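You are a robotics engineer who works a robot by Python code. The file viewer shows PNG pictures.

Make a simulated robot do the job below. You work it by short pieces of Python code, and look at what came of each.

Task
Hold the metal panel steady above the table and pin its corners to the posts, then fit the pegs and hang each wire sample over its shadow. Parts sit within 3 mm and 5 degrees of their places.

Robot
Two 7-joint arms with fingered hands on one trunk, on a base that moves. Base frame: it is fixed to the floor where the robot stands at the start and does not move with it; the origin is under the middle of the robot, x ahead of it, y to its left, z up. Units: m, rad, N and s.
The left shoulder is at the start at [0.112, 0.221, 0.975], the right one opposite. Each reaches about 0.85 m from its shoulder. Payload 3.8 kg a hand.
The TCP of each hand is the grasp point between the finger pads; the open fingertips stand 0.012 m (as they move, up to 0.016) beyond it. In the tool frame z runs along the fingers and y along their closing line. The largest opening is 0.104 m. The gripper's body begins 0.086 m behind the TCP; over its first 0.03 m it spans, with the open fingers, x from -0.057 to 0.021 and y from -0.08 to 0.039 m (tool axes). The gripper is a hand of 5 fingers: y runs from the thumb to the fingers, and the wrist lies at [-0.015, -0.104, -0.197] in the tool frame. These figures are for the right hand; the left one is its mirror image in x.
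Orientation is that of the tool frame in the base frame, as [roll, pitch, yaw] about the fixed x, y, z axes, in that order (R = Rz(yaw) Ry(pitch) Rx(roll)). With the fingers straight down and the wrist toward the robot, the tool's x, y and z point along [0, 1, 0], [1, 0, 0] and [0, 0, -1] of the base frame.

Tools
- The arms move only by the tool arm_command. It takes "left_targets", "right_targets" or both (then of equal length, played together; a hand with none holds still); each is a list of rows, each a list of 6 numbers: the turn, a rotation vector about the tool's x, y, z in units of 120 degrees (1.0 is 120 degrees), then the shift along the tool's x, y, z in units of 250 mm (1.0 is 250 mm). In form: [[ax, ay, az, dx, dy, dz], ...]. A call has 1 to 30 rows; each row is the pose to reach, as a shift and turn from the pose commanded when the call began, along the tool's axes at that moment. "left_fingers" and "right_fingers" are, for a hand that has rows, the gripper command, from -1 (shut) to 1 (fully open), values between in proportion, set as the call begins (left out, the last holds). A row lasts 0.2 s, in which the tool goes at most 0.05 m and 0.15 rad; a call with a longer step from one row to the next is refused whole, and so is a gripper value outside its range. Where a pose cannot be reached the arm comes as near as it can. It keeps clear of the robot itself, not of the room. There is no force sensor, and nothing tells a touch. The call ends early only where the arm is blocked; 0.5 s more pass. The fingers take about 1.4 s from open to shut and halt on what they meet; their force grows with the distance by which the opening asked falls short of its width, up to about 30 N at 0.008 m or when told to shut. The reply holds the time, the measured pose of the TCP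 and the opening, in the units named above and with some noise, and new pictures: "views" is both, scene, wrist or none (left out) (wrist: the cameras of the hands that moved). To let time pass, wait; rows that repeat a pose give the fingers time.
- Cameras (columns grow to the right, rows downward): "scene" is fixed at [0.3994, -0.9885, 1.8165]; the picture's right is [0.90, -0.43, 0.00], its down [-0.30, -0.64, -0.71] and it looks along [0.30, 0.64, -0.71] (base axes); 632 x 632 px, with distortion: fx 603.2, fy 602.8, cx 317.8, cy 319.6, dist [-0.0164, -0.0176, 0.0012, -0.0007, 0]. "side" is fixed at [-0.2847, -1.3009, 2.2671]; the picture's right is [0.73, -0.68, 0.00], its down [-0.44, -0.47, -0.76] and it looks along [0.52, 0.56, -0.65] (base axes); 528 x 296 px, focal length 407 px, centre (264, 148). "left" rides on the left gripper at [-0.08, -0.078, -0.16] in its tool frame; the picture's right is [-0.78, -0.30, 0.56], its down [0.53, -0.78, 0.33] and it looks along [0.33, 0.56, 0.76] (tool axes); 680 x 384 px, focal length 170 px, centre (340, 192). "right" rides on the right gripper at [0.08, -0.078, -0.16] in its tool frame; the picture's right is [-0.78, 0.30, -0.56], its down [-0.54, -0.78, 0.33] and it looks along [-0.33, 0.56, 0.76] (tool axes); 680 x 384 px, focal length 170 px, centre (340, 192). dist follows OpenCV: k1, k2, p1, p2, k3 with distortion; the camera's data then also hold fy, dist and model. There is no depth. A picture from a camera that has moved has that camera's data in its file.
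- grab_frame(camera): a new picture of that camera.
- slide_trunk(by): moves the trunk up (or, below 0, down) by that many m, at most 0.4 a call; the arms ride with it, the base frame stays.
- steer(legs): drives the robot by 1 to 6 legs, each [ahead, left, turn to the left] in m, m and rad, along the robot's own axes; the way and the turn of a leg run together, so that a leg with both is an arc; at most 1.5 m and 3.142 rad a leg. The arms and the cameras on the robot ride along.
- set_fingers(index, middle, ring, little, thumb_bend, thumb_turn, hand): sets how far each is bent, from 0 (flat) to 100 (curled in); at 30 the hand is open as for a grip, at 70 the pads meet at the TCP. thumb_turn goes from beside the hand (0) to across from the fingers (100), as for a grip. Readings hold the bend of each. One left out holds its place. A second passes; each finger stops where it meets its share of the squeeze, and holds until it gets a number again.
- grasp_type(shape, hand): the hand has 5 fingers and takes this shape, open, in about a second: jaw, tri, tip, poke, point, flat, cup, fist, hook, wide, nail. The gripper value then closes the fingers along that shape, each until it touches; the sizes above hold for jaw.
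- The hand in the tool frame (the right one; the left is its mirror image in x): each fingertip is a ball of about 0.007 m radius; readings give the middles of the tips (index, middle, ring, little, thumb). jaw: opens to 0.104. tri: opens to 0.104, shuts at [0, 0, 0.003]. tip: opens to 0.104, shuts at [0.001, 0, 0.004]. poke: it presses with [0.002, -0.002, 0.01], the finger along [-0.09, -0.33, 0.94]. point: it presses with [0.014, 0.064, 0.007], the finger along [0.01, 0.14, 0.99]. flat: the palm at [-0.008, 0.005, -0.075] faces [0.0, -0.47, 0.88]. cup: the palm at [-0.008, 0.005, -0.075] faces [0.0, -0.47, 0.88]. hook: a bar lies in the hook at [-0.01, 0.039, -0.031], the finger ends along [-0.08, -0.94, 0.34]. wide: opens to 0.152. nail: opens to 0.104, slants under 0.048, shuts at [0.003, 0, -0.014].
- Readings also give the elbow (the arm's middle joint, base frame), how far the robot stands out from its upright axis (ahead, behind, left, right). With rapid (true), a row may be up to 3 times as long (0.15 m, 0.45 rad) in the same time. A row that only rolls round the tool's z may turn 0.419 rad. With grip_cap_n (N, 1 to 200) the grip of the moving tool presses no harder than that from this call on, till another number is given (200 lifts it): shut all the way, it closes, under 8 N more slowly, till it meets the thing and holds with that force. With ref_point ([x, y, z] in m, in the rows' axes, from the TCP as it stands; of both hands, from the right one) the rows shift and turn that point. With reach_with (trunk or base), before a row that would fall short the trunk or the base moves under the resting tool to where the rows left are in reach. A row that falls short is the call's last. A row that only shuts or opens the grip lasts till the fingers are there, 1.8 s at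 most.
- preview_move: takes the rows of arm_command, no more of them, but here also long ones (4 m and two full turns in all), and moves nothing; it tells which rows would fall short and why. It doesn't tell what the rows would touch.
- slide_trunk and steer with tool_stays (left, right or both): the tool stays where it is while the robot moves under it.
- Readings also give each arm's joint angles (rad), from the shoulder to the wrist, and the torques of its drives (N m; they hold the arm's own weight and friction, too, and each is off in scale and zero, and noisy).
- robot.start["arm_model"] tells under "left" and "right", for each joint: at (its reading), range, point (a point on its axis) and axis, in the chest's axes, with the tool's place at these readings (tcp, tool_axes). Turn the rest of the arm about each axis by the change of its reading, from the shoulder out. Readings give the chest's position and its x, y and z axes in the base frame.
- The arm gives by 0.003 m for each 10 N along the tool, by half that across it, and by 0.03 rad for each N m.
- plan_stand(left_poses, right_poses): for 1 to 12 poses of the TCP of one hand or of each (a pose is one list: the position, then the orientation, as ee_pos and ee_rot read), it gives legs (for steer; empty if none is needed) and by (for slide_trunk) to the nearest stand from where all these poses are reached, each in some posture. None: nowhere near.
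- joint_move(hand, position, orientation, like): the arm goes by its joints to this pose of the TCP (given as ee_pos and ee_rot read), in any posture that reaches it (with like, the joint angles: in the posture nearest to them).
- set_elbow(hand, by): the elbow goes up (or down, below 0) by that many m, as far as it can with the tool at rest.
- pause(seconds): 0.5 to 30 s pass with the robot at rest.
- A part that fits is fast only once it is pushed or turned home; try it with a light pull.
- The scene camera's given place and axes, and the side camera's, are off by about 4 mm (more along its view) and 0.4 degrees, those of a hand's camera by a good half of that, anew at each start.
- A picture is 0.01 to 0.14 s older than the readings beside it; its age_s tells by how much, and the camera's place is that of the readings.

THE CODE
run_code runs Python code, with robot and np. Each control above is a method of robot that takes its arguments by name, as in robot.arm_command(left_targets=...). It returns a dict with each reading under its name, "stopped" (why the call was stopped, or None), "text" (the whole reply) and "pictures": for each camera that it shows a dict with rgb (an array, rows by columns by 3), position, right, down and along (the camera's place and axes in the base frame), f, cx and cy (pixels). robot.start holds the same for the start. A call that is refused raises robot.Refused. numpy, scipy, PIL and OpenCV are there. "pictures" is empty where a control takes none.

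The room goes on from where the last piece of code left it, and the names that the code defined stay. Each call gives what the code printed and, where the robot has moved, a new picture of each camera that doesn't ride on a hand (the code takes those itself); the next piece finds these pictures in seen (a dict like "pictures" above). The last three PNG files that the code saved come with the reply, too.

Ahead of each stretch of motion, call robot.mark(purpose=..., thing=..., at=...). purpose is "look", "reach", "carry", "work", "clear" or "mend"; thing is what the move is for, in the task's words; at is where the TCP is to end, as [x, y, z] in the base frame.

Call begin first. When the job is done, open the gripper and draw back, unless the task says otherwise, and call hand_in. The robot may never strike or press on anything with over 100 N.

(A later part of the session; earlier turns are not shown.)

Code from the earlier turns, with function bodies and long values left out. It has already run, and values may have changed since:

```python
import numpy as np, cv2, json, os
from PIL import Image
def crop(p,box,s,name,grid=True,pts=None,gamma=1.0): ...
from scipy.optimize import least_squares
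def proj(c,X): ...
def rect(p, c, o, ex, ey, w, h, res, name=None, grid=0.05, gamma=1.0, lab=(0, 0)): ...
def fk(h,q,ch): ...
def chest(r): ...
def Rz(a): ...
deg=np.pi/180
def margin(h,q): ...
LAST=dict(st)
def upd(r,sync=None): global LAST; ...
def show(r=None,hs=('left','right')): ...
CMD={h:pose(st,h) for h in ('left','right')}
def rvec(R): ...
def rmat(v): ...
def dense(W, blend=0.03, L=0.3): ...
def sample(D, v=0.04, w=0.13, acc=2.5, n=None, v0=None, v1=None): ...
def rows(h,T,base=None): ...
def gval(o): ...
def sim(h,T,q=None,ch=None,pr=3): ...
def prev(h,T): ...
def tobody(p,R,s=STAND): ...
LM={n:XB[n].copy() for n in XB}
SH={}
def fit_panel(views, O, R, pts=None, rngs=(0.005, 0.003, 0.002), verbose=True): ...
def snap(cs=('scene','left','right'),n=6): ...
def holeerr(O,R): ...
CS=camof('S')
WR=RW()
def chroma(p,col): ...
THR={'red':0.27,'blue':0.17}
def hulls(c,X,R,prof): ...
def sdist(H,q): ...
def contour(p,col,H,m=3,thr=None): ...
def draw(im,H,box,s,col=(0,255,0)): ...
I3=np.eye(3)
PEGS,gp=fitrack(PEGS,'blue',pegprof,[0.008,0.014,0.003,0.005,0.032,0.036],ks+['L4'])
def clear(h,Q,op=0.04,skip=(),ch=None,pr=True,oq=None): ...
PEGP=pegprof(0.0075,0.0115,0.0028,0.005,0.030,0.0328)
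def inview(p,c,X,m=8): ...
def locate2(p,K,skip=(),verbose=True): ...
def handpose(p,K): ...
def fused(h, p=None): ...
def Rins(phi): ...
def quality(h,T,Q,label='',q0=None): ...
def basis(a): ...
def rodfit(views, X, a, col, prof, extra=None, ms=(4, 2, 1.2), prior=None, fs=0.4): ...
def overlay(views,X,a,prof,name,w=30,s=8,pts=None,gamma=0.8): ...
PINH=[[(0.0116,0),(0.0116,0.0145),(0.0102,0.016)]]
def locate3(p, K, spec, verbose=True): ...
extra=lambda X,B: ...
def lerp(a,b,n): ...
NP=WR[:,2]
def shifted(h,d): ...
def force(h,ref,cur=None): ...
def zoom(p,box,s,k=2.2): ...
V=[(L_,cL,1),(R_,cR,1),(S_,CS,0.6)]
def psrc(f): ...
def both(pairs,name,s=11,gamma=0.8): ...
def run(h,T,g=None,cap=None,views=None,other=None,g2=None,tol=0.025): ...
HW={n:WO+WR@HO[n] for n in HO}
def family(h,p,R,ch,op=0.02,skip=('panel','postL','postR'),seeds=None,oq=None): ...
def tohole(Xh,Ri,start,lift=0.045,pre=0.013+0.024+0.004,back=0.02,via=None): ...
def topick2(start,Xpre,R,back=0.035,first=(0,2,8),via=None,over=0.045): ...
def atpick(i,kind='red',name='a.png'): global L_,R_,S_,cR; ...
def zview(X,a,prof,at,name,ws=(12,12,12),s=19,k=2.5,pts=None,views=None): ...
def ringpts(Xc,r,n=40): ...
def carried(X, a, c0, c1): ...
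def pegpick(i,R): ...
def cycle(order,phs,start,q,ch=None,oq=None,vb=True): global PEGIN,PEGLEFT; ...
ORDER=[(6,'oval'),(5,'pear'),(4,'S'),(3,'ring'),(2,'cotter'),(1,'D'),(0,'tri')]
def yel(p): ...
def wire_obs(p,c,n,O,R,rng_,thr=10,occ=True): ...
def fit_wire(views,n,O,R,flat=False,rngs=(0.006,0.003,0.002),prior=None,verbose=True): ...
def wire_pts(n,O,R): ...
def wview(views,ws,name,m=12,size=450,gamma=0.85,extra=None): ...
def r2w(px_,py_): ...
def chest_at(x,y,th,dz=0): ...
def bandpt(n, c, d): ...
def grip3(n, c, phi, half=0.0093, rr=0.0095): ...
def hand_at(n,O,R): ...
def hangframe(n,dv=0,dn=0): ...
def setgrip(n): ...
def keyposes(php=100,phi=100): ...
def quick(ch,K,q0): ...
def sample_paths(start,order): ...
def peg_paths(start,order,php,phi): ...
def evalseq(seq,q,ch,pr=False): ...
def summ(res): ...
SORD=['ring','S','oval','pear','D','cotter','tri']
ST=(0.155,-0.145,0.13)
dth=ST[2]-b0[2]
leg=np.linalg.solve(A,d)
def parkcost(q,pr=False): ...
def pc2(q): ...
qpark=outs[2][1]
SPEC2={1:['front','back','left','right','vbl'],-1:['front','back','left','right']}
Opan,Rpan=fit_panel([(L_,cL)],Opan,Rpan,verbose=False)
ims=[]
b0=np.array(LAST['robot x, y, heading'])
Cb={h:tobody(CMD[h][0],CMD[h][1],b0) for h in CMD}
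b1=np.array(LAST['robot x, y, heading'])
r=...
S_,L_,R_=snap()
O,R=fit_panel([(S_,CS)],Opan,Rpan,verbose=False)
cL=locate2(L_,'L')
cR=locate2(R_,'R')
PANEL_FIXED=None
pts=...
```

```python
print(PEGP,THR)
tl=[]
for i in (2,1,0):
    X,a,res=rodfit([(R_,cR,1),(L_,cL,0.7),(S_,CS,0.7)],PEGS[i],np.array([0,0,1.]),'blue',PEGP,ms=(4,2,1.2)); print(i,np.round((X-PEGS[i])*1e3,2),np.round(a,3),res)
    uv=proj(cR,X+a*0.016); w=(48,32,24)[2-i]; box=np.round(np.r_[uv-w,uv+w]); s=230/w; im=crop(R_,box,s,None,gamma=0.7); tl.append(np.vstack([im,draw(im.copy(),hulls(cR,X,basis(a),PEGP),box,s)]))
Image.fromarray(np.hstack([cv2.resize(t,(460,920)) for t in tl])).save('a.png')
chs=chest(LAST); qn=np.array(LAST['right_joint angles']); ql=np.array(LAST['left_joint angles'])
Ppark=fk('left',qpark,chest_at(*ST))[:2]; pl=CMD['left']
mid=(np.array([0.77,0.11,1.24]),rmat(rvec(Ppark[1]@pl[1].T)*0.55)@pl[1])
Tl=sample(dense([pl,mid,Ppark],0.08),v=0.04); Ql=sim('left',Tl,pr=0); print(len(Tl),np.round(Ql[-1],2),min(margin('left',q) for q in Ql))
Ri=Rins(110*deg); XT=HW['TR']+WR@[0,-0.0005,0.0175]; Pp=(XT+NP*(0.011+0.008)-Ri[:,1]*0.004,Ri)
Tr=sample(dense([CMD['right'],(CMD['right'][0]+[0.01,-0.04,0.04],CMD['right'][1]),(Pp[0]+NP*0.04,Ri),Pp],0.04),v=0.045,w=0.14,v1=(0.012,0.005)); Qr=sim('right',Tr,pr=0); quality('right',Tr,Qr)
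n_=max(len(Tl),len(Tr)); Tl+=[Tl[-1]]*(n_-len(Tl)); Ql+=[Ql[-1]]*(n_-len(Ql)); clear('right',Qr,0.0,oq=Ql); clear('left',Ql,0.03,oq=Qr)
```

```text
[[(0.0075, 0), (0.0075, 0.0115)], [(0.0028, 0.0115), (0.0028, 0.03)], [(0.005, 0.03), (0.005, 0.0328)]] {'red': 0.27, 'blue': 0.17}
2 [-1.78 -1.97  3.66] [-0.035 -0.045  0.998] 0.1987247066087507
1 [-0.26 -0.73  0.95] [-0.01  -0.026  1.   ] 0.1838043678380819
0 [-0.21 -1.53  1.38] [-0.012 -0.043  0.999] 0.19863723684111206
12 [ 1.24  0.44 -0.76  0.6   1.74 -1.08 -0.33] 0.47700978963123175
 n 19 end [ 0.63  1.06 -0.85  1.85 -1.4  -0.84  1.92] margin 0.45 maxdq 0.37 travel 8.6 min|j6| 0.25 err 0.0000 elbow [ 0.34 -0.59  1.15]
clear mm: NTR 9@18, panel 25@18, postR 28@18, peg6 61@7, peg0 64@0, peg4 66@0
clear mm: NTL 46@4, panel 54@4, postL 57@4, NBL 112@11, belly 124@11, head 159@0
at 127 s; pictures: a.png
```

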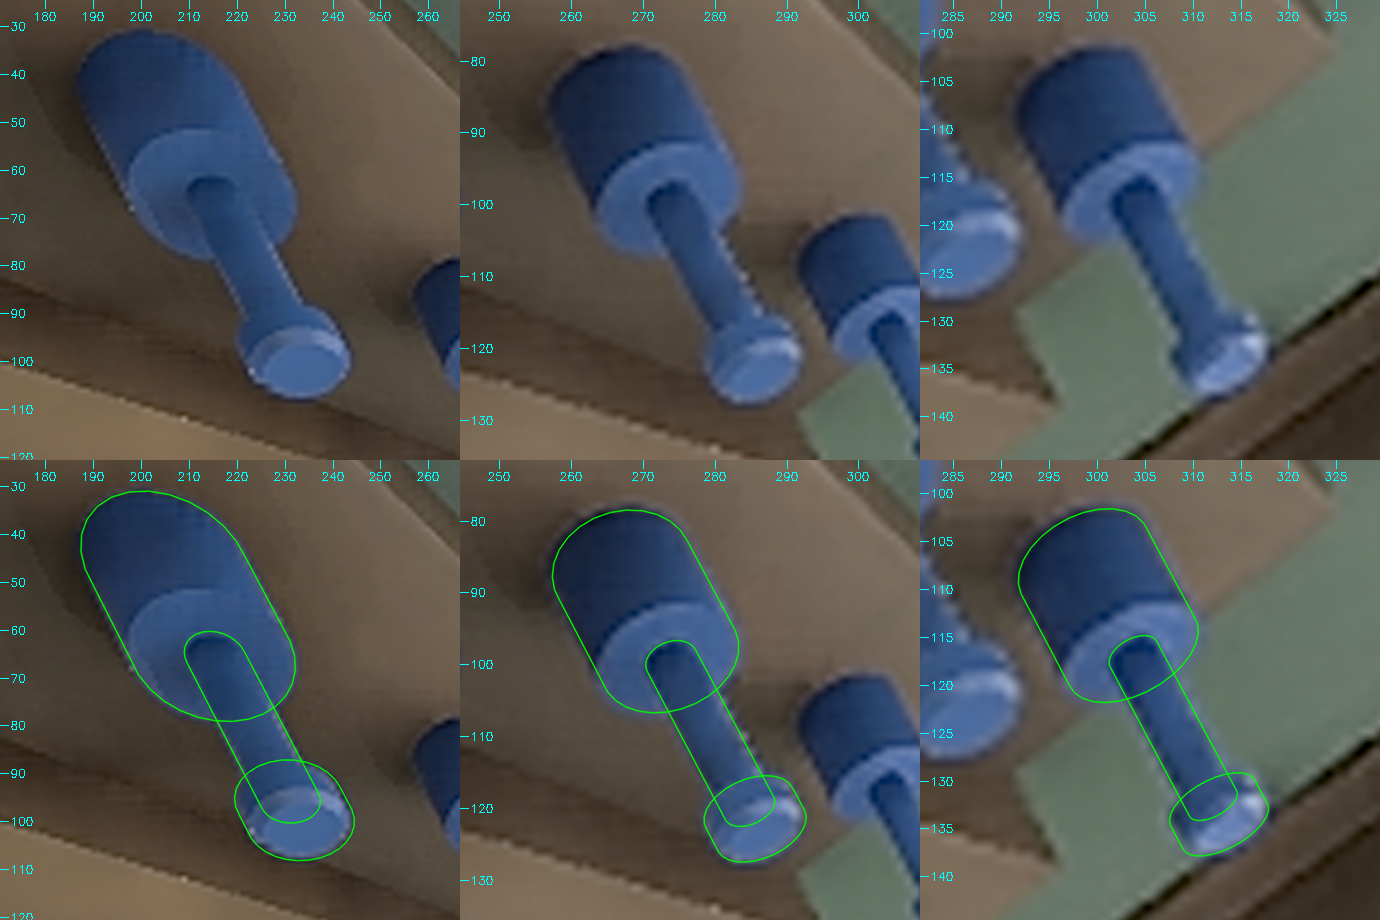

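```python
def mkprof(x): return [[(x[0],0),(x[0],x[1])],[(x[2],x[1]),(x[2],x[3])],[(x[2]+0.001,x[3]-0.001),(x[5],x[3]),(x[5],x[4]-0.0008),(x[5]-0.0008,x[4])]]
x0=np.array([0.0078,0.012,0.0026,0.0305,0.0335,0.005]); d0=np.zeros(6+9)
for m in (4,2,1.2):
    def cm(d): c=dict(cR); c['t']=cR['t']+d[3:6]; c['R']=rmat(d[:3])@cR['R']; return c
    ob=[(i,contour(R_,'blue',hulls(cm(d0),PEGS[i]+d0[6+3*i:9+3*i],I3,mkprof(x0)),m)) for i in (0,1,2)]
    def f(z):
        x,d=z[:6],z[6:]; return np.concatenate([sdist(hulls(cm(d),PEGS[i]+d[6+3*i:9+3*i],I3,mkprof(x)),q)/0.4 for i,q in ob]+[d[:3]/0.002*3,d[3:6]/0.0007*3,d[6:]/np.tile([.0005,.0005,.0002],3)*3])
    s=least_squares(f,np.r_[x0,d0],loss='soft_l1',x_scale=0.001,max_nfev=20); x0,d0=s.x[:6],s.x[6:]; print(np.round(x0*1e3,2),np.round(d0*1e3,1),np.median(np.abs(s.fun))*0.4)
tl=[]
for i in (2,1,0):
    X=PEGS[i]+d0[6+3*i:9+3*i]; c=cm(d0); uv=proj(c,X+[0,0,0.016]); w=(48,32,24)[2-i]; box=np.round(np.r_[uv-w,uv+w]); s_=230/w; im=crop(R_,box,s_,None,gamma=0.7); tl.append(draw(im.copy(),hulls(c,X,I3,mkprof(x0)),box,s_))
Image.fromarray(np.hstack([cv2.resize(t,(460,460)) for t in tl])).save('a.png')
```

```text
[ 7.72 12.16  2.92 29.43 33.58  4.94] [-0.2 -0.2  0.3 -0.2 -0.  -0.1  0.2 -0.1  0.   0.1  0.1 -0.2 -0.3 -0.   0.1] 0.16395458787754247
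[ 7.72 12.16  2.92 29.41 33.6   4.93] [-0.2 -0.3  0.3 -0.2 -0.  -0.1  0.2 -0.1  0.   0.1  0.1 -0.2 -0.3 -0.   0.1] 0.16442130686462036
[ 7.72 12.16  2.92 29.44 33.58  4.94] [-0.2 -0.2  0.3 -0.1 -0.  -0.1  0.2 -0.1  0.   0.1  0.1 -0.2 -0.3 -0.   0.1] 0.16231972480324985
at 127 s; pictures: a.png
```

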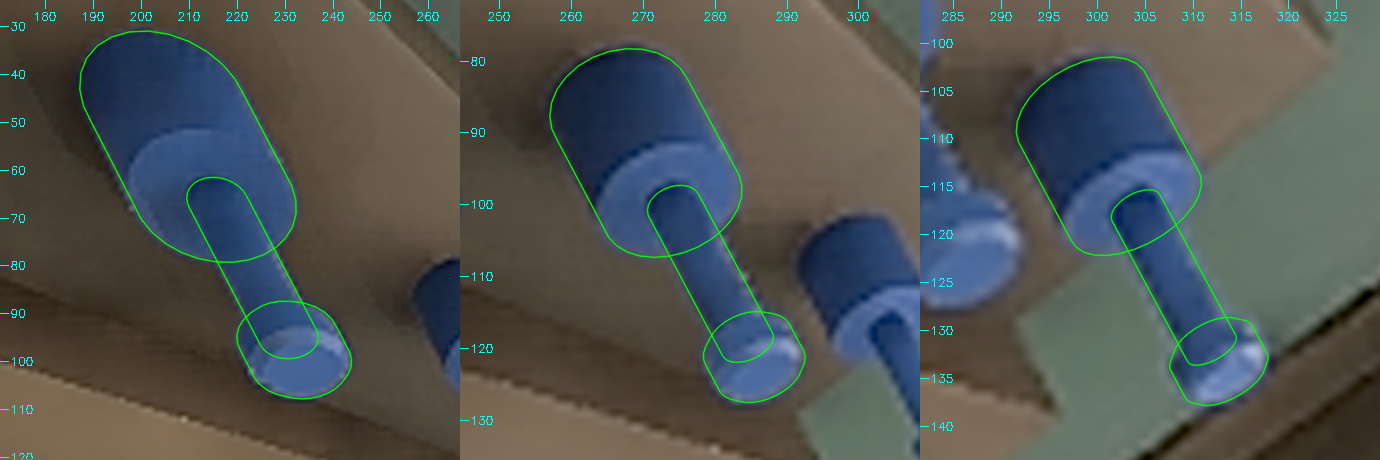

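```python
PEGP=mkprof(x0)
for phi in (110,130,150):
  for via in ([0.01,-0.04,0.04],[0.05,-0.06,0.12]):
    Ri=Rins(phi*deg); Pp=(XT+NP*(0.011+0.008)-Ri[:,1]*0.004,Ri)
    Tr=sample(dense([CMD['right'],(CMD['right'][0]+via,rmat(rvec(Ri@CMD['right'][1].T)*(0.1 if via[2]<0.1 else 0.45))@CMD['right'][1]),(Pp[0]+NP*0.04,Ri),Pp],0.05),v=0.045,w=0.14,v1=(0.012,0.005)); Qr=sim('right',Tr,pr=0); quality('right',Tr,Qr,'%d'%phi)
    seq=peg_paths(Pp,ORDER,112,115); r1=evalseq(seq,Qr[-1],chs); r2=evalseq(sample_paths(seq[-1][1][-1],SORD[:5]),r1[-1][-1],chs); print('    ',summ(r1),'\n    ',summ(r2))
```

```text
110 n 18 end [ 0.73  1.09 -0.99  1.85 -1.36 -0.9   1.93] margin 0.48 maxdq 0.32 travel 7.8 min|j6| 0.36 err 0.0000 elbow [ 0.35 -0.6   1.17]
     margin pk6 0.11 | dq pk1 0.23 | err pk6 0.00 | belly intri 0.00 | travel 69 
     margin pkD 0.15 | dq hgoval 0.55 | err hgD 0.00 | belly pkS 0.06 | travel 80
110 n 18 end [ 0.69  1.08 -0.94  1.85 -1.37 -0.88  1.93] margin 0.50 maxdq 0.23 travel 7.2 min|j6| 0.47 err 0.0000 elbow [ 0.35 -0.6   1.16]
     margin pk6 0.11 | dq pk1 0.24 | err pk6 0.00 | belly intri -0.01 | travel 71 
     margin pkD 0.15 | dq hgoval 0.61 | err hgD 0.00 | belly hgS 0.04 | travel 82
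130 n 16 end [ 0.81  1.21 -1.04  1.88 -1.4  -0.69  1.78] margin 0.43 maxdq 0.29 travel 7.1 min|j6| 0.38 err 0.0000 elbow [ 0.34 -0.61  1.2 ]
     margin pk6 0.11 | dq pk1 0.22 | err pk5 0.00 | belly intri 0.01 | travel 68 
     margin pkD 0.15 | dq hgoval 0.53 | err pkoval 0.00 | belly hgD 0.07 | travel 77
130 n 17 end [ 0.79  1.2  -1.02  1.88 -1.4  -0.69  1.78] margin 0.43 maxdq 0.22 travel 6.5 min|j6| 0.53 err 0.0000 elbow [ 0.34 -0.61  1.2 ]
     margin pk6 0.11 | dq pk1 0.22 | err pk5 0.00 | belly intri 0.01 | travel 69 
     margin pkD 0.15 | dq hgoval 0.53 | err pkoval 0.00 | belly hgD 0.06 | travel 78
150 n 15 end [ 0.94  1.3  -1.11  1.91 -1.39 -0.46  1.58] margin 0.37 maxdq 0.25 travel 6.3 min|j6| 0.39 err 0.0000 elbow [ 0.33 -0.63  1.22]
     margin pk6 0.11 | dq pk6 0.25 | err pk6 0.00 | belly intri 0.03 | travel 66 
     margin pkD 0.15 | dq hgoval 0.50 | err pkoval 0.00 | belly hgD 0.08 | travel 73
150 n 16 end [ 0.93  1.3  -1.11  1.91 -1.39 -0.46  1.58] margin 0.37 maxdq 0.21 travel 6.1 min|j6| 0.46 err 0.0000 elbow [ 0.33 -0.63  1.22]
     margin pk6 0.11 | dq pk6 0.25 | err pk6 0.00 | belly intri 0.03 | travel 66 
     margin pkD 0.15 | dq hgoval 0.50 | err pkoval 0.00 | belly hgD 0.08 | travel 73
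at 127 s; pictures: none, as the robot has not moved
```

```python
Ri=Rins(150*deg); Pp=(XT+NP*(0.011+0.008)-Ri[:,1]*0.004,Ri); via=np.array([0.05,-0.06,0.12])
Tr=sample(dense([CMD['right'],(CMD['right'][0]+via,rmat(rvec(Ri@CMD['right'][1].T)*0.45)@CMD['right'][1]),(Pp[0]+NP*0.04,Ri),Pp],0.05),v=0.045,w=0.14,v1=(0.012,0.005)); Qr=sim('right',Tr,pr=0)
Tl=sample(dense([pl,mid,Ppark],0.08),v=0.04,n=len(Tr)); Ql=sim('left',Tl,pr=0); clear('right',Qr,0.0,oq=Ql); clear('left',Ql,0.03,oq=Qr)
print(robot.preview_move(left_targets=rows('left',Tl),right_targets=rows('right',Tr))['text'])
robot.mark(purpose='reach',thing='top right pin',at=[float(x) for x in Pp[0]])
run('right',Tr,g=gval(0.002),other=Tl); show(); print(LAST['right_fingertips'])
def look2(verbose=True,pan=False):
    global S_,L_,R_,cL,cR,cS,PANEL_FIXED,V
    S_,L_,R_=snap(); PANEL_FIXED=(Opan,Rpan); cL=locate2(L_,'L',verbose=verbose); cR=locate2(R_,'R',verbose=verbose); PANEL_FIXED=None
    V=[(L_,cL,1),(R_,cR,1),(S_,CS,0.6)]
look2(); ph,Rh=handpose(R_,'R'); print('TCP (cam)',np.round((ph-HW['TR'])@WR*1e3,1),'fused',np.round((fused('right',R_)[0]-HW['TR'])@WR*1e3,1))
print('tips',np.round((ph+np.array(LAST['right_fingertips'])[[0,1,4]]@Rh.T-HW['TR'])@WR*1e3,1))
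X,a,res=rodfit(V,HW['TR']+NP*0.0014,NP,'red',PINH,None,ms=(2,1.2),prior=lambda X,B:(B[:,2]@WR)[:2]/0.003,fs=0.7); print(np.round((X-HW['TR'])@WR*1e3,2)); overlay(V,X,a,PINH,'a.png',w=24,s=9)
Image.fromarray(crop(L_,(0,0,680,384),2,None)).save('b.png')
```

```text
clear mm: NTR 9@15, panel 25@15, postR 28@15, peg4 63@0, peg0 64@0, peg3 70@0
clear mm: NTL 44@5, panel 54@5, postL 56@5, NBL 112@15, belly 124@15, otherarm 134@5
every row is in reach
left fingertips at the last pose, as now bent (base frame): [[0.835, 0.113, 1.078], [0.839, 0.126, 1.068], [0.842, 0.14, 1.06], [0.848, 0.159, 1.061], [0.793, 0.126, 1.068]]
right fingertips at the last pose, as now bent (base frame): [[0.799, -0.318, 1.221], [0.798, -0.328, 1.236], [0.738, -0.359, 1.236], [0.731, -0.365, 1.246], [0.796, -0.363, 1.206]]
left [0.815  0.1251 1.0742] [2.952 0.672 1.27 ] open 0.0315  dev mm [2.4 1.1 1. ] mrad [-4. -4. -8.]
   q [1.25, 0.412, -0.726, 0.543, 1.724, -1.101, -0.368] tau [18.67, 0.9, 3.53, 5.46, 0.87, 0.55, 0.03] bend [59.0, 59.0, 59.0, 59.0, 58.0, 100.0]
right [ 0.7939 -0.3438  1.2185] [1.578 1.049 1.535] open 0.0  dev mm [-0.3 -0.9  0.9] mrad [-2.  4. -2.]
   q [0.944, 1.302, -1.126, 1.915, -1.388, -0.464, 1.583] tau [10.71, 5.86, 8.1, 1.24, -0.23, -1.2, -0.06] bend [71.0, 73.0, 100.0, 100.0, 76.0, 100.0]
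t 131.1 base [0.1546, -0.1506, 0.134] chest [0.1359, -0.152, 1.2808] [0.9907, 0.1326, -0.0308]
[[0.0085, 0.0013, 0.0031], [-0.0096, -0.0022, 0.0011], [-0.0259, -0.0046, -0.0666], [-0.0373, -0.0049, -0.0698], [0.0008, 0.0014, -0.0005]]
locate L 7 5 645 d [-0.1  1.6 -1.1  0.9  1.4  1.8] res 0.13
locate R 0 0 628 d [ 0.7  0.5  1.5 -2.4  1.7 -3.7] res 0.11
TCP (cam) [ 6.4 -4.9 36.4] fused [ 4.1 -1.9 36.3]
tips [[  1.1 -11.6  33.3]
 [ 13.1   2.4  35.3]
 [  4.8  -4.9  36.9]]
[-0.13 -0.08  1.31]
at 131 s; pictures: scene, side, a.png, b.png
```

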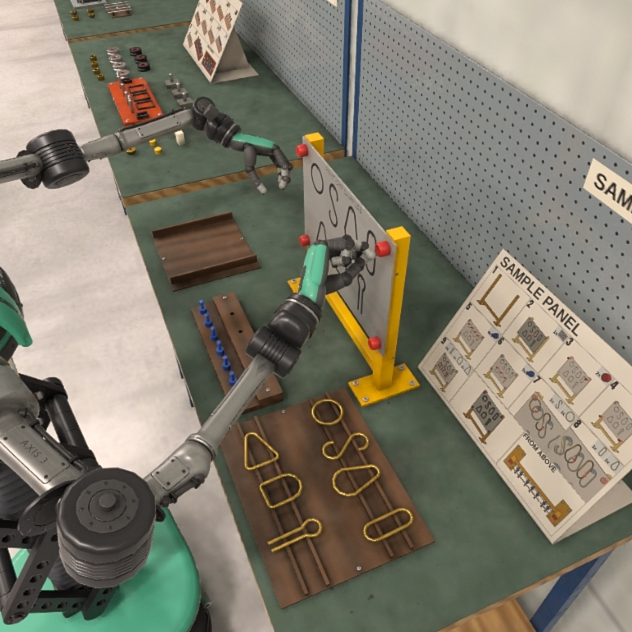

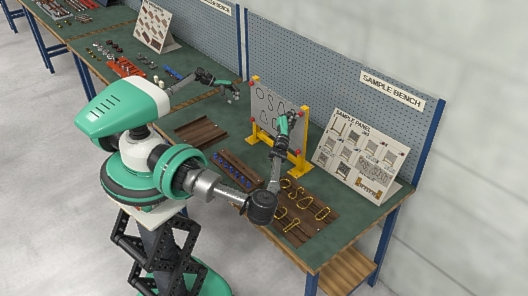

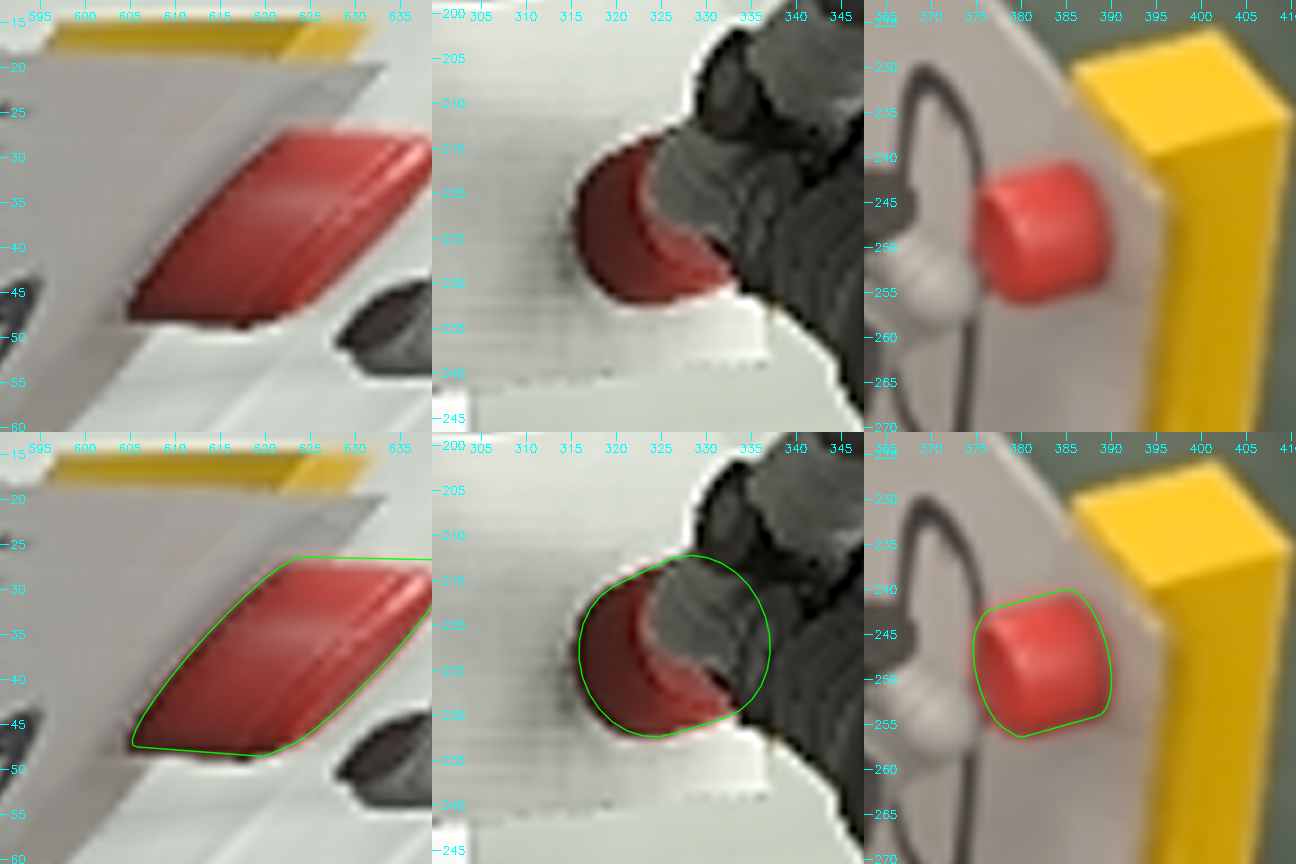

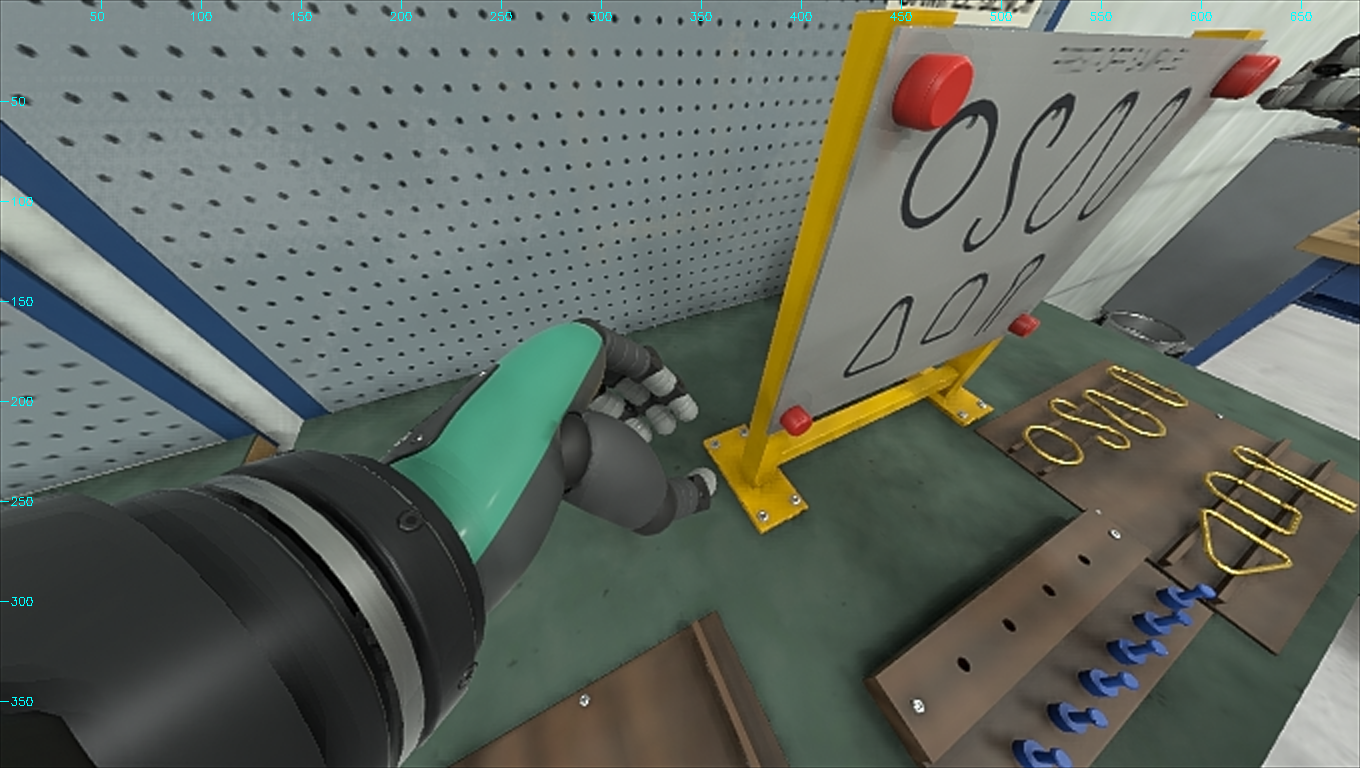

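```python
ref=dict(LAST); Lp,Sp=L_,S_; cLp=cL
P1=shifted('right',[-6.2,5.5,-6]); P2=shifted('right',[-6.2,5.5,-23])
robot.mark(purpose='work',thing='top right pin (press home)',at=[float(x) for x in shifted('right',[-6.2,5.5,-10])[0]])
run('right',lerp(CMD['right'],P1,2)+lerp(P1,P2,4)); show(hs=('right',)); print('F',np.round(force('right',ref),1),LAST['right_fingertips'])
look2(False); X,a,res=rodfit([V[0],V[2]],HW['TR']+NP*0.001,NP,'red',PINH,None,ms=(2,1.2),prior=lambda X,B:np.r_[(B[:,2]@WR)[:2]/0.003,((X-HW['TR'])@WR)[:2]/0.0003],fs=0.7); print(np.round((X-HW['TR'])@WR*1e3,2))
both([[(Lp,(595,14,655,60)),(Sp,(350,226,410,272))],[(L_,(595,14,655,60)),(S_,(350,226,410,272))]],'a.png',s=10)
```

```text
right [ 0.8023 -0.3351  1.2236] [1.582 1.052 1.549] open 0.0  dev mm [-15.1   2.5   0.5] mrad [-5.  6.  9.]
   q [0.965, 1.243, -1.112, 1.857, -1.396, -0.417, 1.587] tau [15.07, 7.17, 11.63, -5.7, 0.49, -2.12, -0.39] bend [72.0, 73.0, 100.0, 100.0, 76.0, 100.0]
t 132.5 base [0.1542, -0.1505, 0.134] chest [0.1289, -0.1503, 1.2807] [0.9909, 0.1324, -0.0257]
F [ -0.8   3.8 -26.6] [[0.009, -0.0001, 0.0029], [-0.0108, -0.0023, 0.0009], [-0.0259, -0.0046, -0.0666], [-0.0373, -0.0049, -0.0698], [0.0008, 0.0014, -0.0005]]
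[-0.11 -0.06  0.31]
at 133 s; pictures: scene, side, a.png
```

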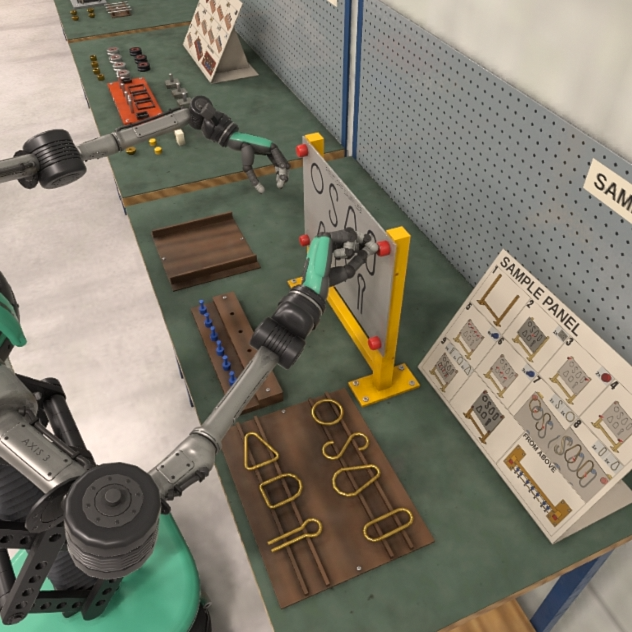

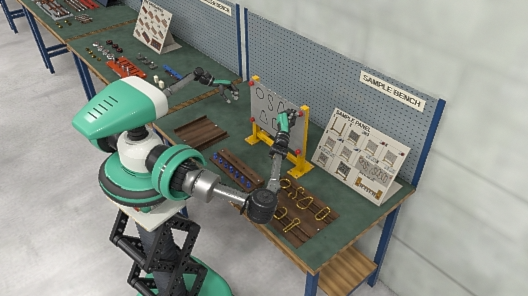

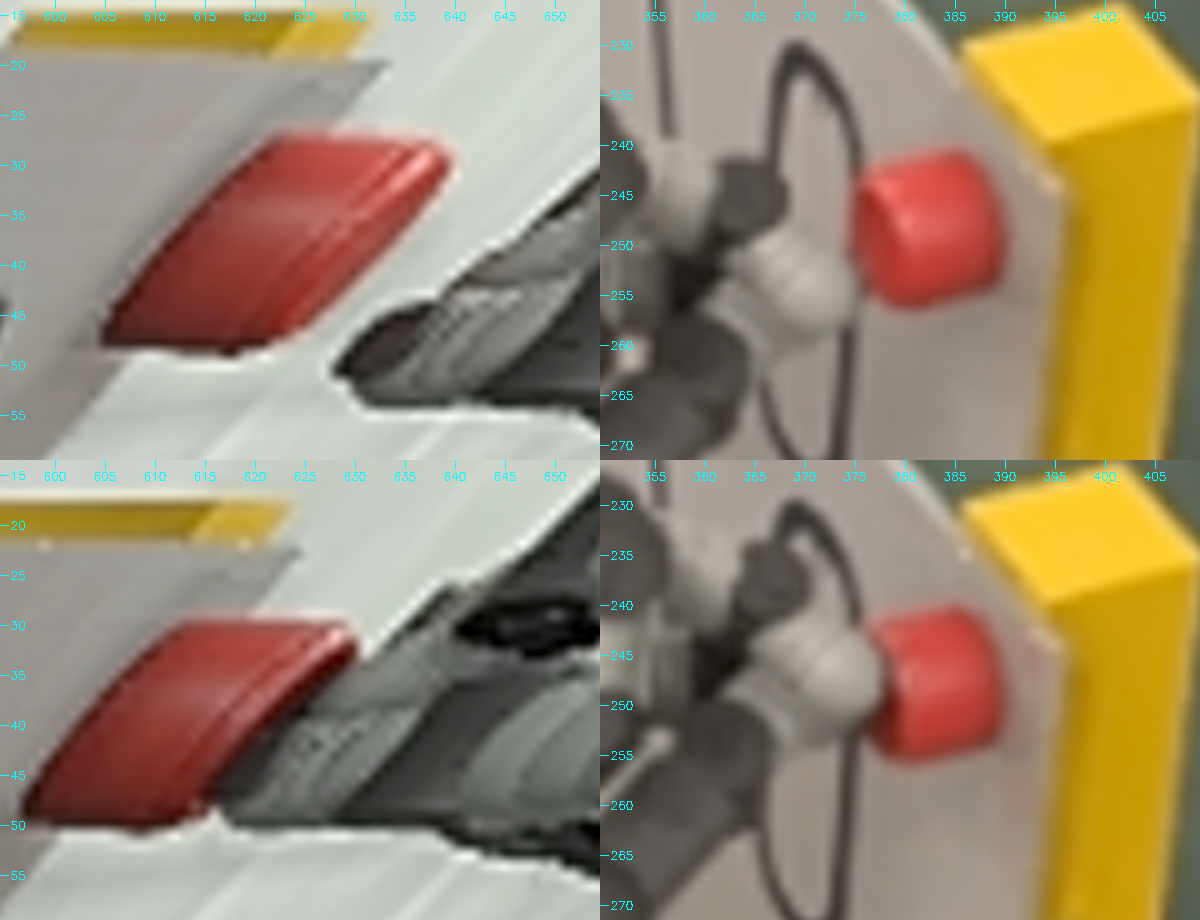

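```python
ims=[]
for (p,c) in ((Lp,cLp),(L_,cL)):
    ims.append(rect(p,c,HW['TR']+WR@[0,0.03,-0.03],NP,-WR[:,1],0.06,0.05,0.0001,None,grid=0.01,lab=(-0.03,-0.03)))
d=np.abs(Sp['f32']-S_['f32']).mean(2)[226:272,350:410]; d=cv2.resize(np.clip(d*6,0,255).astype(np.uint8),(600,500),interpolation=cv2.INTER_NEAREST)
bl=np.stack([ims[0][...,1],ims[1][...,1],ims[1][...,1]],2)
Image.fromarray(np.vstack([np.hstack(ims),np.hstack([bl,np.stack([d]*3,2)])])).save('a.png')
for p in (Sp,S_): print(np.round(chroma(p,'red')[246:251,386:393].mean(0),3), np.round(chroma(p,'red')[238:243,381:386].mean(1),3), np.round(chroma(p,'red')[253:258,381:386].mean(1),3))
```

```text
[0.494 0.497 0.489 0.417 0.244 0.119 0.074] [0.038 0.065 0.144 0.297 0.449] [0.545 0.529 0.452 0.268 0.109]
[0.492 0.499 0.493 0.425 0.253 0.136 0.098] [0.045 0.087 0.19  0.359 0.477] [0.532 0.494 0.357 0.168 0.076]
at 133 s; pictures: a.png
```

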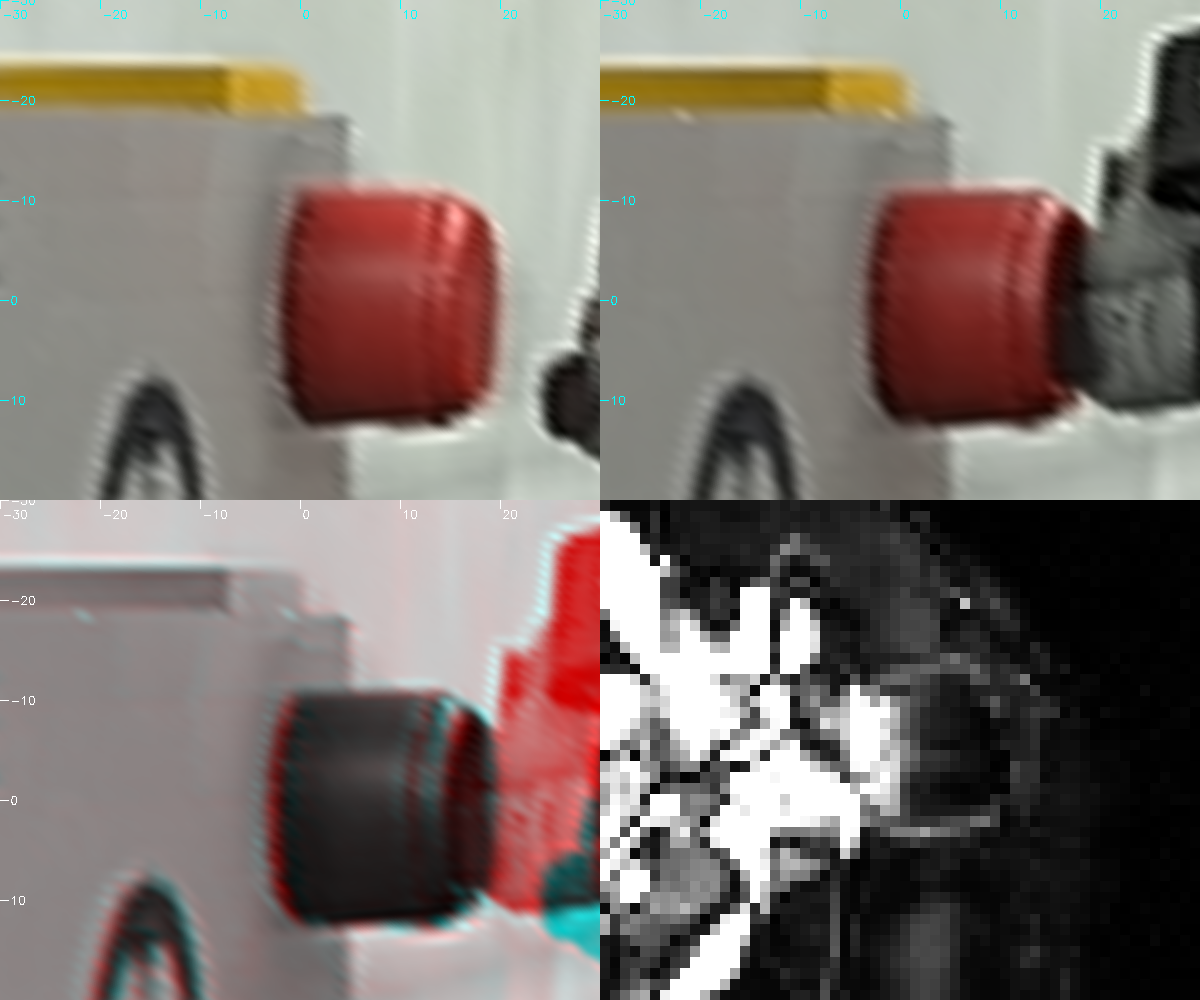

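```python
robot.mark(purpose='clear',thing='top right pin',at=[float(x) for x in shifted('right',[0,0,35])[0]])
run('right',lerp(CMD['right'],shifted('right',[0,0,35]),4),g=gval(0.02)); show(hs=('right',)); print(LAST['right_fingertips'])
look2(False); X,a,res=rodfit(V,HW['TR']+NP*0.001,NP,'red',PINH,None,ms=(2,1.2),prior=lambda X,B:(B[:,2]@WR)[:2]/0.003,fs=0.7); print(np.round((X-HW['TR'])@WR*1e3,2))
for p in (Sp,S_): print(np.round(chroma(p,'red')[246:251,386:393].mean(0),3), np.round(chroma(p,'red')[238:243,381:386].mean(1),3), np.round(chroma(p,'red')[253:258,381:386].mean(1),3))
ims=[rect(p,c,HW['TR']+WR@[0,0.03,-0.03],NP,-WR[:,1],0.06,0.05,0.0001,None,grid=0.01,lab=(-0.03,-0.03)) for (p,c) in ((Lp,cLp),(L_,cL))]
Image.fromarray(np.hstack([ims[1],np.stack([ims[0][...,1],ims[1][...,1],ims[1][...,1]],2)])).save('a.png')
O,R=fit_panel([(S_,CS)],Opan,Rpan,verbose=False); holeerr(O,R)
```

```text
right [ 0.7828 -0.3377  1.2239] [1.579 1.049 1.534] open 0.02  dev mm [ 0.3 -1.5  0.8] mrad [-2.  4. -3.]
   q [0.929, 1.319, -1.105, 1.967, -1.312, -0.468, 1.504] tau [10.32, 5.77, 8.11, 1.41, -0.21, -1.15, -0.03] bend [63.0, 63.0, 96.0, 96.0, 62.0, 100.0]
t 133.8 base [0.1546, -0.1506, 0.134] chest [0.1342, -0.1518, 1.2809] [0.9907, 0.1327, -0.0309]
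[[0.0077, 0.0166, 0.004], [-0.0085, 0.0164, 0.0035], [-0.0249, -0.0058, -0.0563], [-0.0358, -0.0074, -0.0621], [0.0004, -0.0176, 0.0038]]
[-0.31 -0.04  0.75]
[0.494 0.497 0.489 0.417 0.244 0.119 0.074] [0.038 0.065 0.144 0.297 0.449] [0.545 0.529 0.452 0.268 0.109]
[0.488 0.494 0.49  0.424 0.239 0.113 0.069] [0.046 0.084 0.181 0.345 0.472] [0.542 0.514 0.395 0.194 0.079]
TL [-2.16 -2.89 -0.58]  TR [-2.16 -3.55 -1.13]  BL [-2.58 -2.89 -0.64]  BR [-2.58 -3.55 -1.19]
at 134 s; pictures: scene, side, a.png
```

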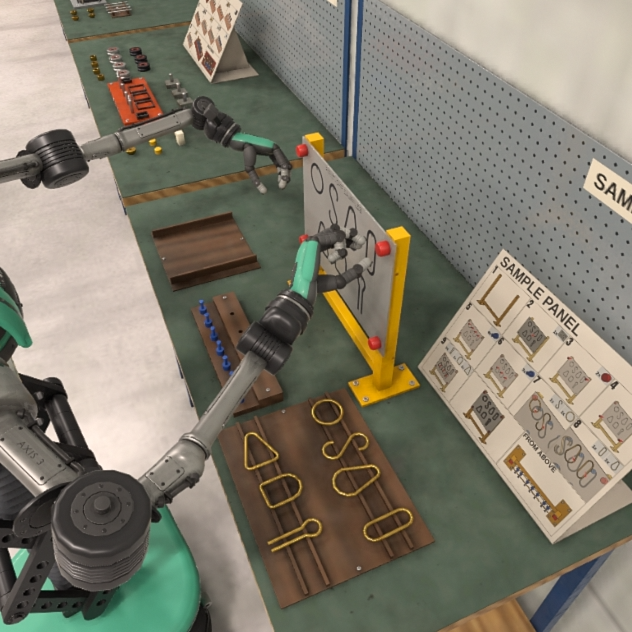

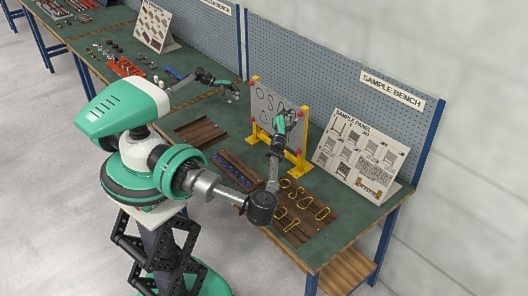

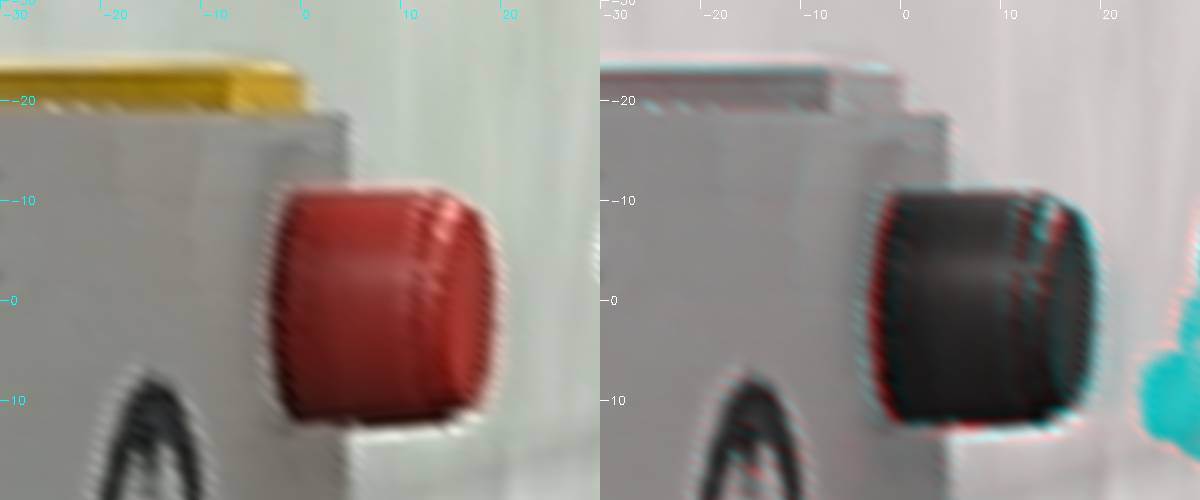

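```python
Ri=CMD['right'][1]; XT=HW['TL']+WR@[0,0,0.0175]; Pp=(XT+NP*(0.010+0.009)+WR@[-0.0025,0.003,0],Ri)
Tr=sample(dense([CMD['right'],(Pp[0]+NP*0.012+WR[:,0]*0.03,Ri),Pp],0.02),v=0.045,w=0.14,v1=(0.012,0.005)); Qr=sim('right',Tr,pr=0); quality('right',Tr,Qr); clear('right',Qr,0.0); prev('right',Tr)
robot.mark(purpose='reach',thing='top left pin',at=[float(x) for x in Pp[0]])
run('right',Tr,g=gval(0.002)); show(hs=('right',))
look2(); ph,Rh=handpose(R_,'R'); print('TCP (cam)',np.round((ph-HW['TL'])@WR*1e3,1),'fused',np.round((fused('right',R_)[0]-HW['TL'])@WR*1e3,1))
print('tips',np.round((ph+np.array(LAST['right_fingertips'])[[0,1,4]]@Rh.T-HW['TL'])@WR*1e3,1))
X,a,res=rodfit(V,HW['TL']+NP*0.0014,NP,'red',PINH,None,ms=(2,1.2),prior=lambda X,B:(B[:,2]@WR)[:2]/0.003,fs=0.7); print(np.round((X-HW['TL'])@WR*1e3,2)); overlay(V,X,a,PINH,'a.png',w=28,s=8)
```

```text
n 12 end [ 1.18  0.3  -1.31  1.47 -0.79 -0.72  0.66] margin 0.54 maxdq 0.20 travel 3.7 min|j6| 0.47 err 0.0000 elbow [ 0.47 -0.39  1.17]
clear mm: NTL 9@11, NTR 21@0, panel 25@11, postL 28@11, postR 40@0, belly 113@11
every row is in reach
right fingertips at the last pose, as now bent (base frame): [[0.813, 0.021, 1.224], [0.813, 0.012, 1.238], [0.752, -0.012, 1.241], [0.746, -0.019, 1.249], [0.811, -0.013, 1.213]]
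right [0.8078 0.0035 1.2224] [1.579 1.05  1.534] open 0.0  dev mm [-0.4  0.7 -0.7] mrad [-3.  4. -3.]
   q [1.216, 0.305, -1.349, 1.48, -0.759, -0.745, 0.679] tau [16.76, -0.43, 7.59, 2.48, -0.7, -0.32, 0.02] bend [71.0, 72.0, 100.0, 100.0, 74.0, 100.0]
t 136.7 base [0.1546, -0.1506, 0.134] chest [0.1354, -0.1518, 1.2785] [0.9906, 0.1327, -0.0319]
locate L 7 4 457 d [-2.6  1.1 -0.   1.5  0.5  1.3] res 0.13
locate R 0 0 152 d [ 3.5 -1.3 -1.  -2.3  2.8 -2.2] res 0.2
TCP (cam) [-0.  -0.6 35.3] fused [-2.9  2.4 36.7]
tips [[-6.  -7.9 31.7]
 [ 5.2  8.1 33.5]
 [-2.   0.3 35.4]]
[ 0.   -1.07  1.28]
at 141 s; pictures: scene, side, a.png
```

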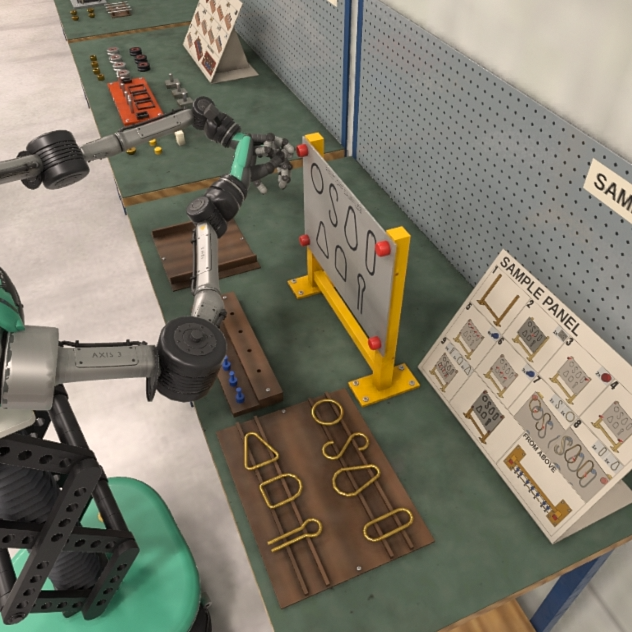

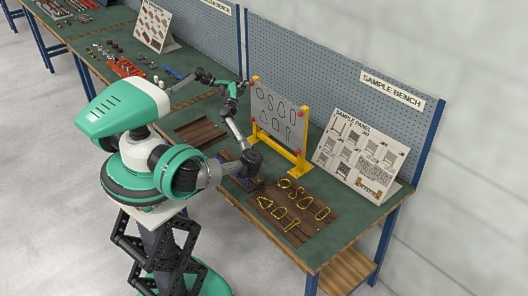

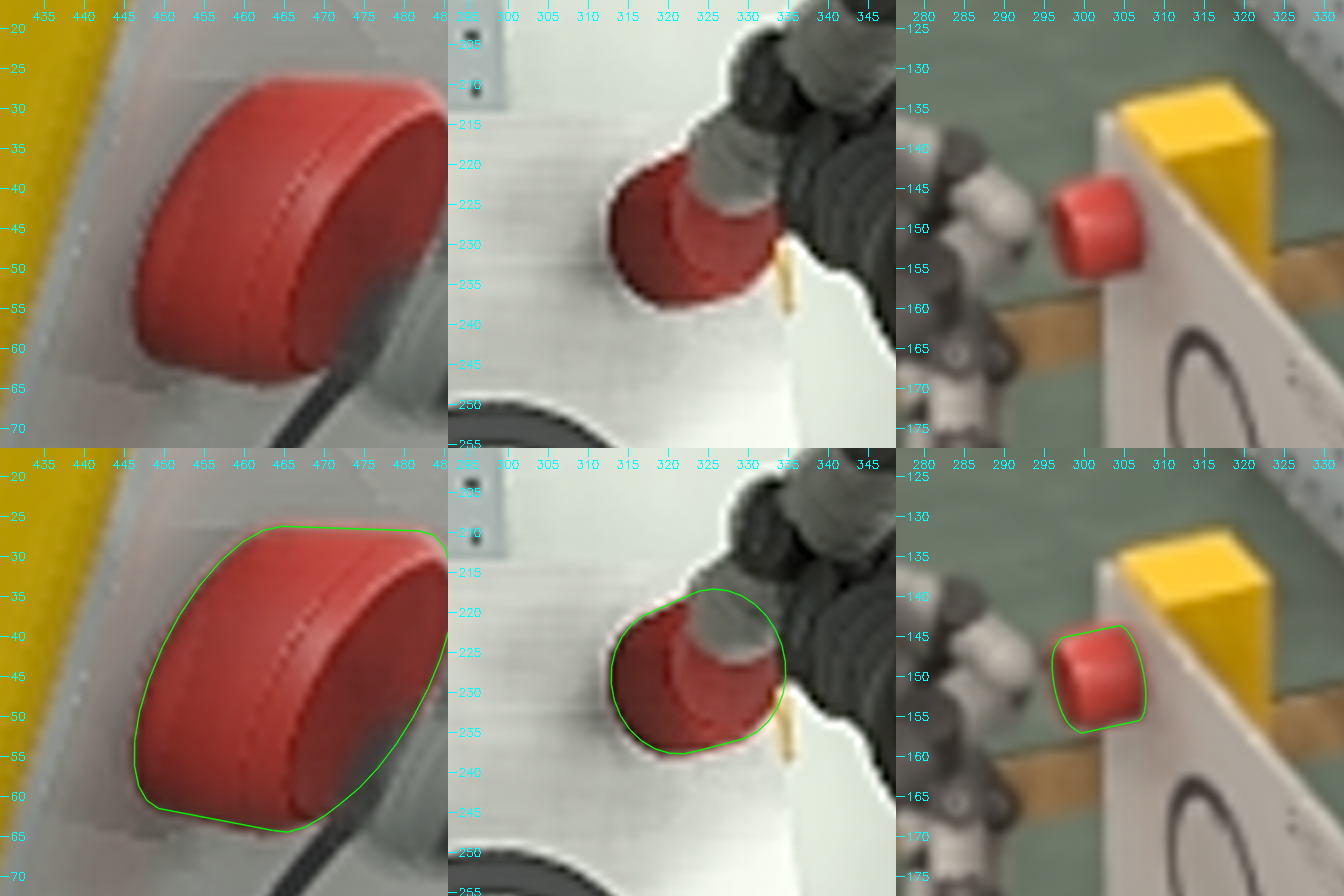

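```python
ref=dict(LAST); Lp,Sp,cLp=L_,S_,cL
P1=shifted('right',[3,3.5,-5]); P2=shifted('right',[3,3,-22])
robot.mark(purpose='work',thing='top left pin (press home)',at=[float(x) for x in shifted('right',[3,3,-9])[0]])
run('right',lerp(CMD['right'],P1,2)+lerp(P1,P2,4)); show(hs=('right',)); print('F',np.round(force('right',ref),1),LAST['right_fingertips'])
look2(False); X,a,res=rodfit([V[0],V[2]],HW['TL']+NP*0.001,NP,'red',PINH,None,ms=(2,1.2),prior=lambda X,B:(B[:,2]@WR)[:2]/0.003,fs=0.7); print(np.round((X-HW['TL'])@WR*1e3,2))
def cmpside(Xc,name='a.png'):
    ims=[rect(p,c,Xc+WR@[0,0.025,-0.025],NP,-WR[:,1],0.06,0.05,0.0001,None,grid=0.01,lab=(-0.025,-0.025)) for (p,c) in ((Lp,cLp),(L_,cL))]
    Image.fromarray(np.hstack([ims[1],np.stack([ims[0][...,1],ims[1][...,1],ims[1][...,1]],2)])).save(name)
cmpside(HW['TL'])
```

```text
right [0.8176 0.0043 1.2262] [1.571 1.05  1.537] open 0.0  dev mm [-12.5   5.4   0.1] mrad [-3.  0.  6.]
   q [1.225, 0.291, -1.335, 1.421, -0.778, -0.691, 0.712] tau [18.0, 5.67, 9.97, -3.95, -0.12, -1.98, -0.23] bend [74.0, 75.0, 100.0, 100.0, 76.0, 100.0]
t 143.2 base [0.1544, -0.1505, 0.134] chest [0.1302, -0.151, 1.2795] [0.9907, 0.133, -0.0286]
F [  0.6   0.2 -16.4] [[0.0071, -0.0043, 0.0004], [-0.01, -0.0065, -0.0016], [-0.0257, -0.0056, -0.0651], [-0.0361, -0.0055, -0.0705], [-0.0001, 0.0071, -0.0029]]
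[ 0.33 -1.08 -0.32]
at 143 s; pictures: scene, side, a.png
```

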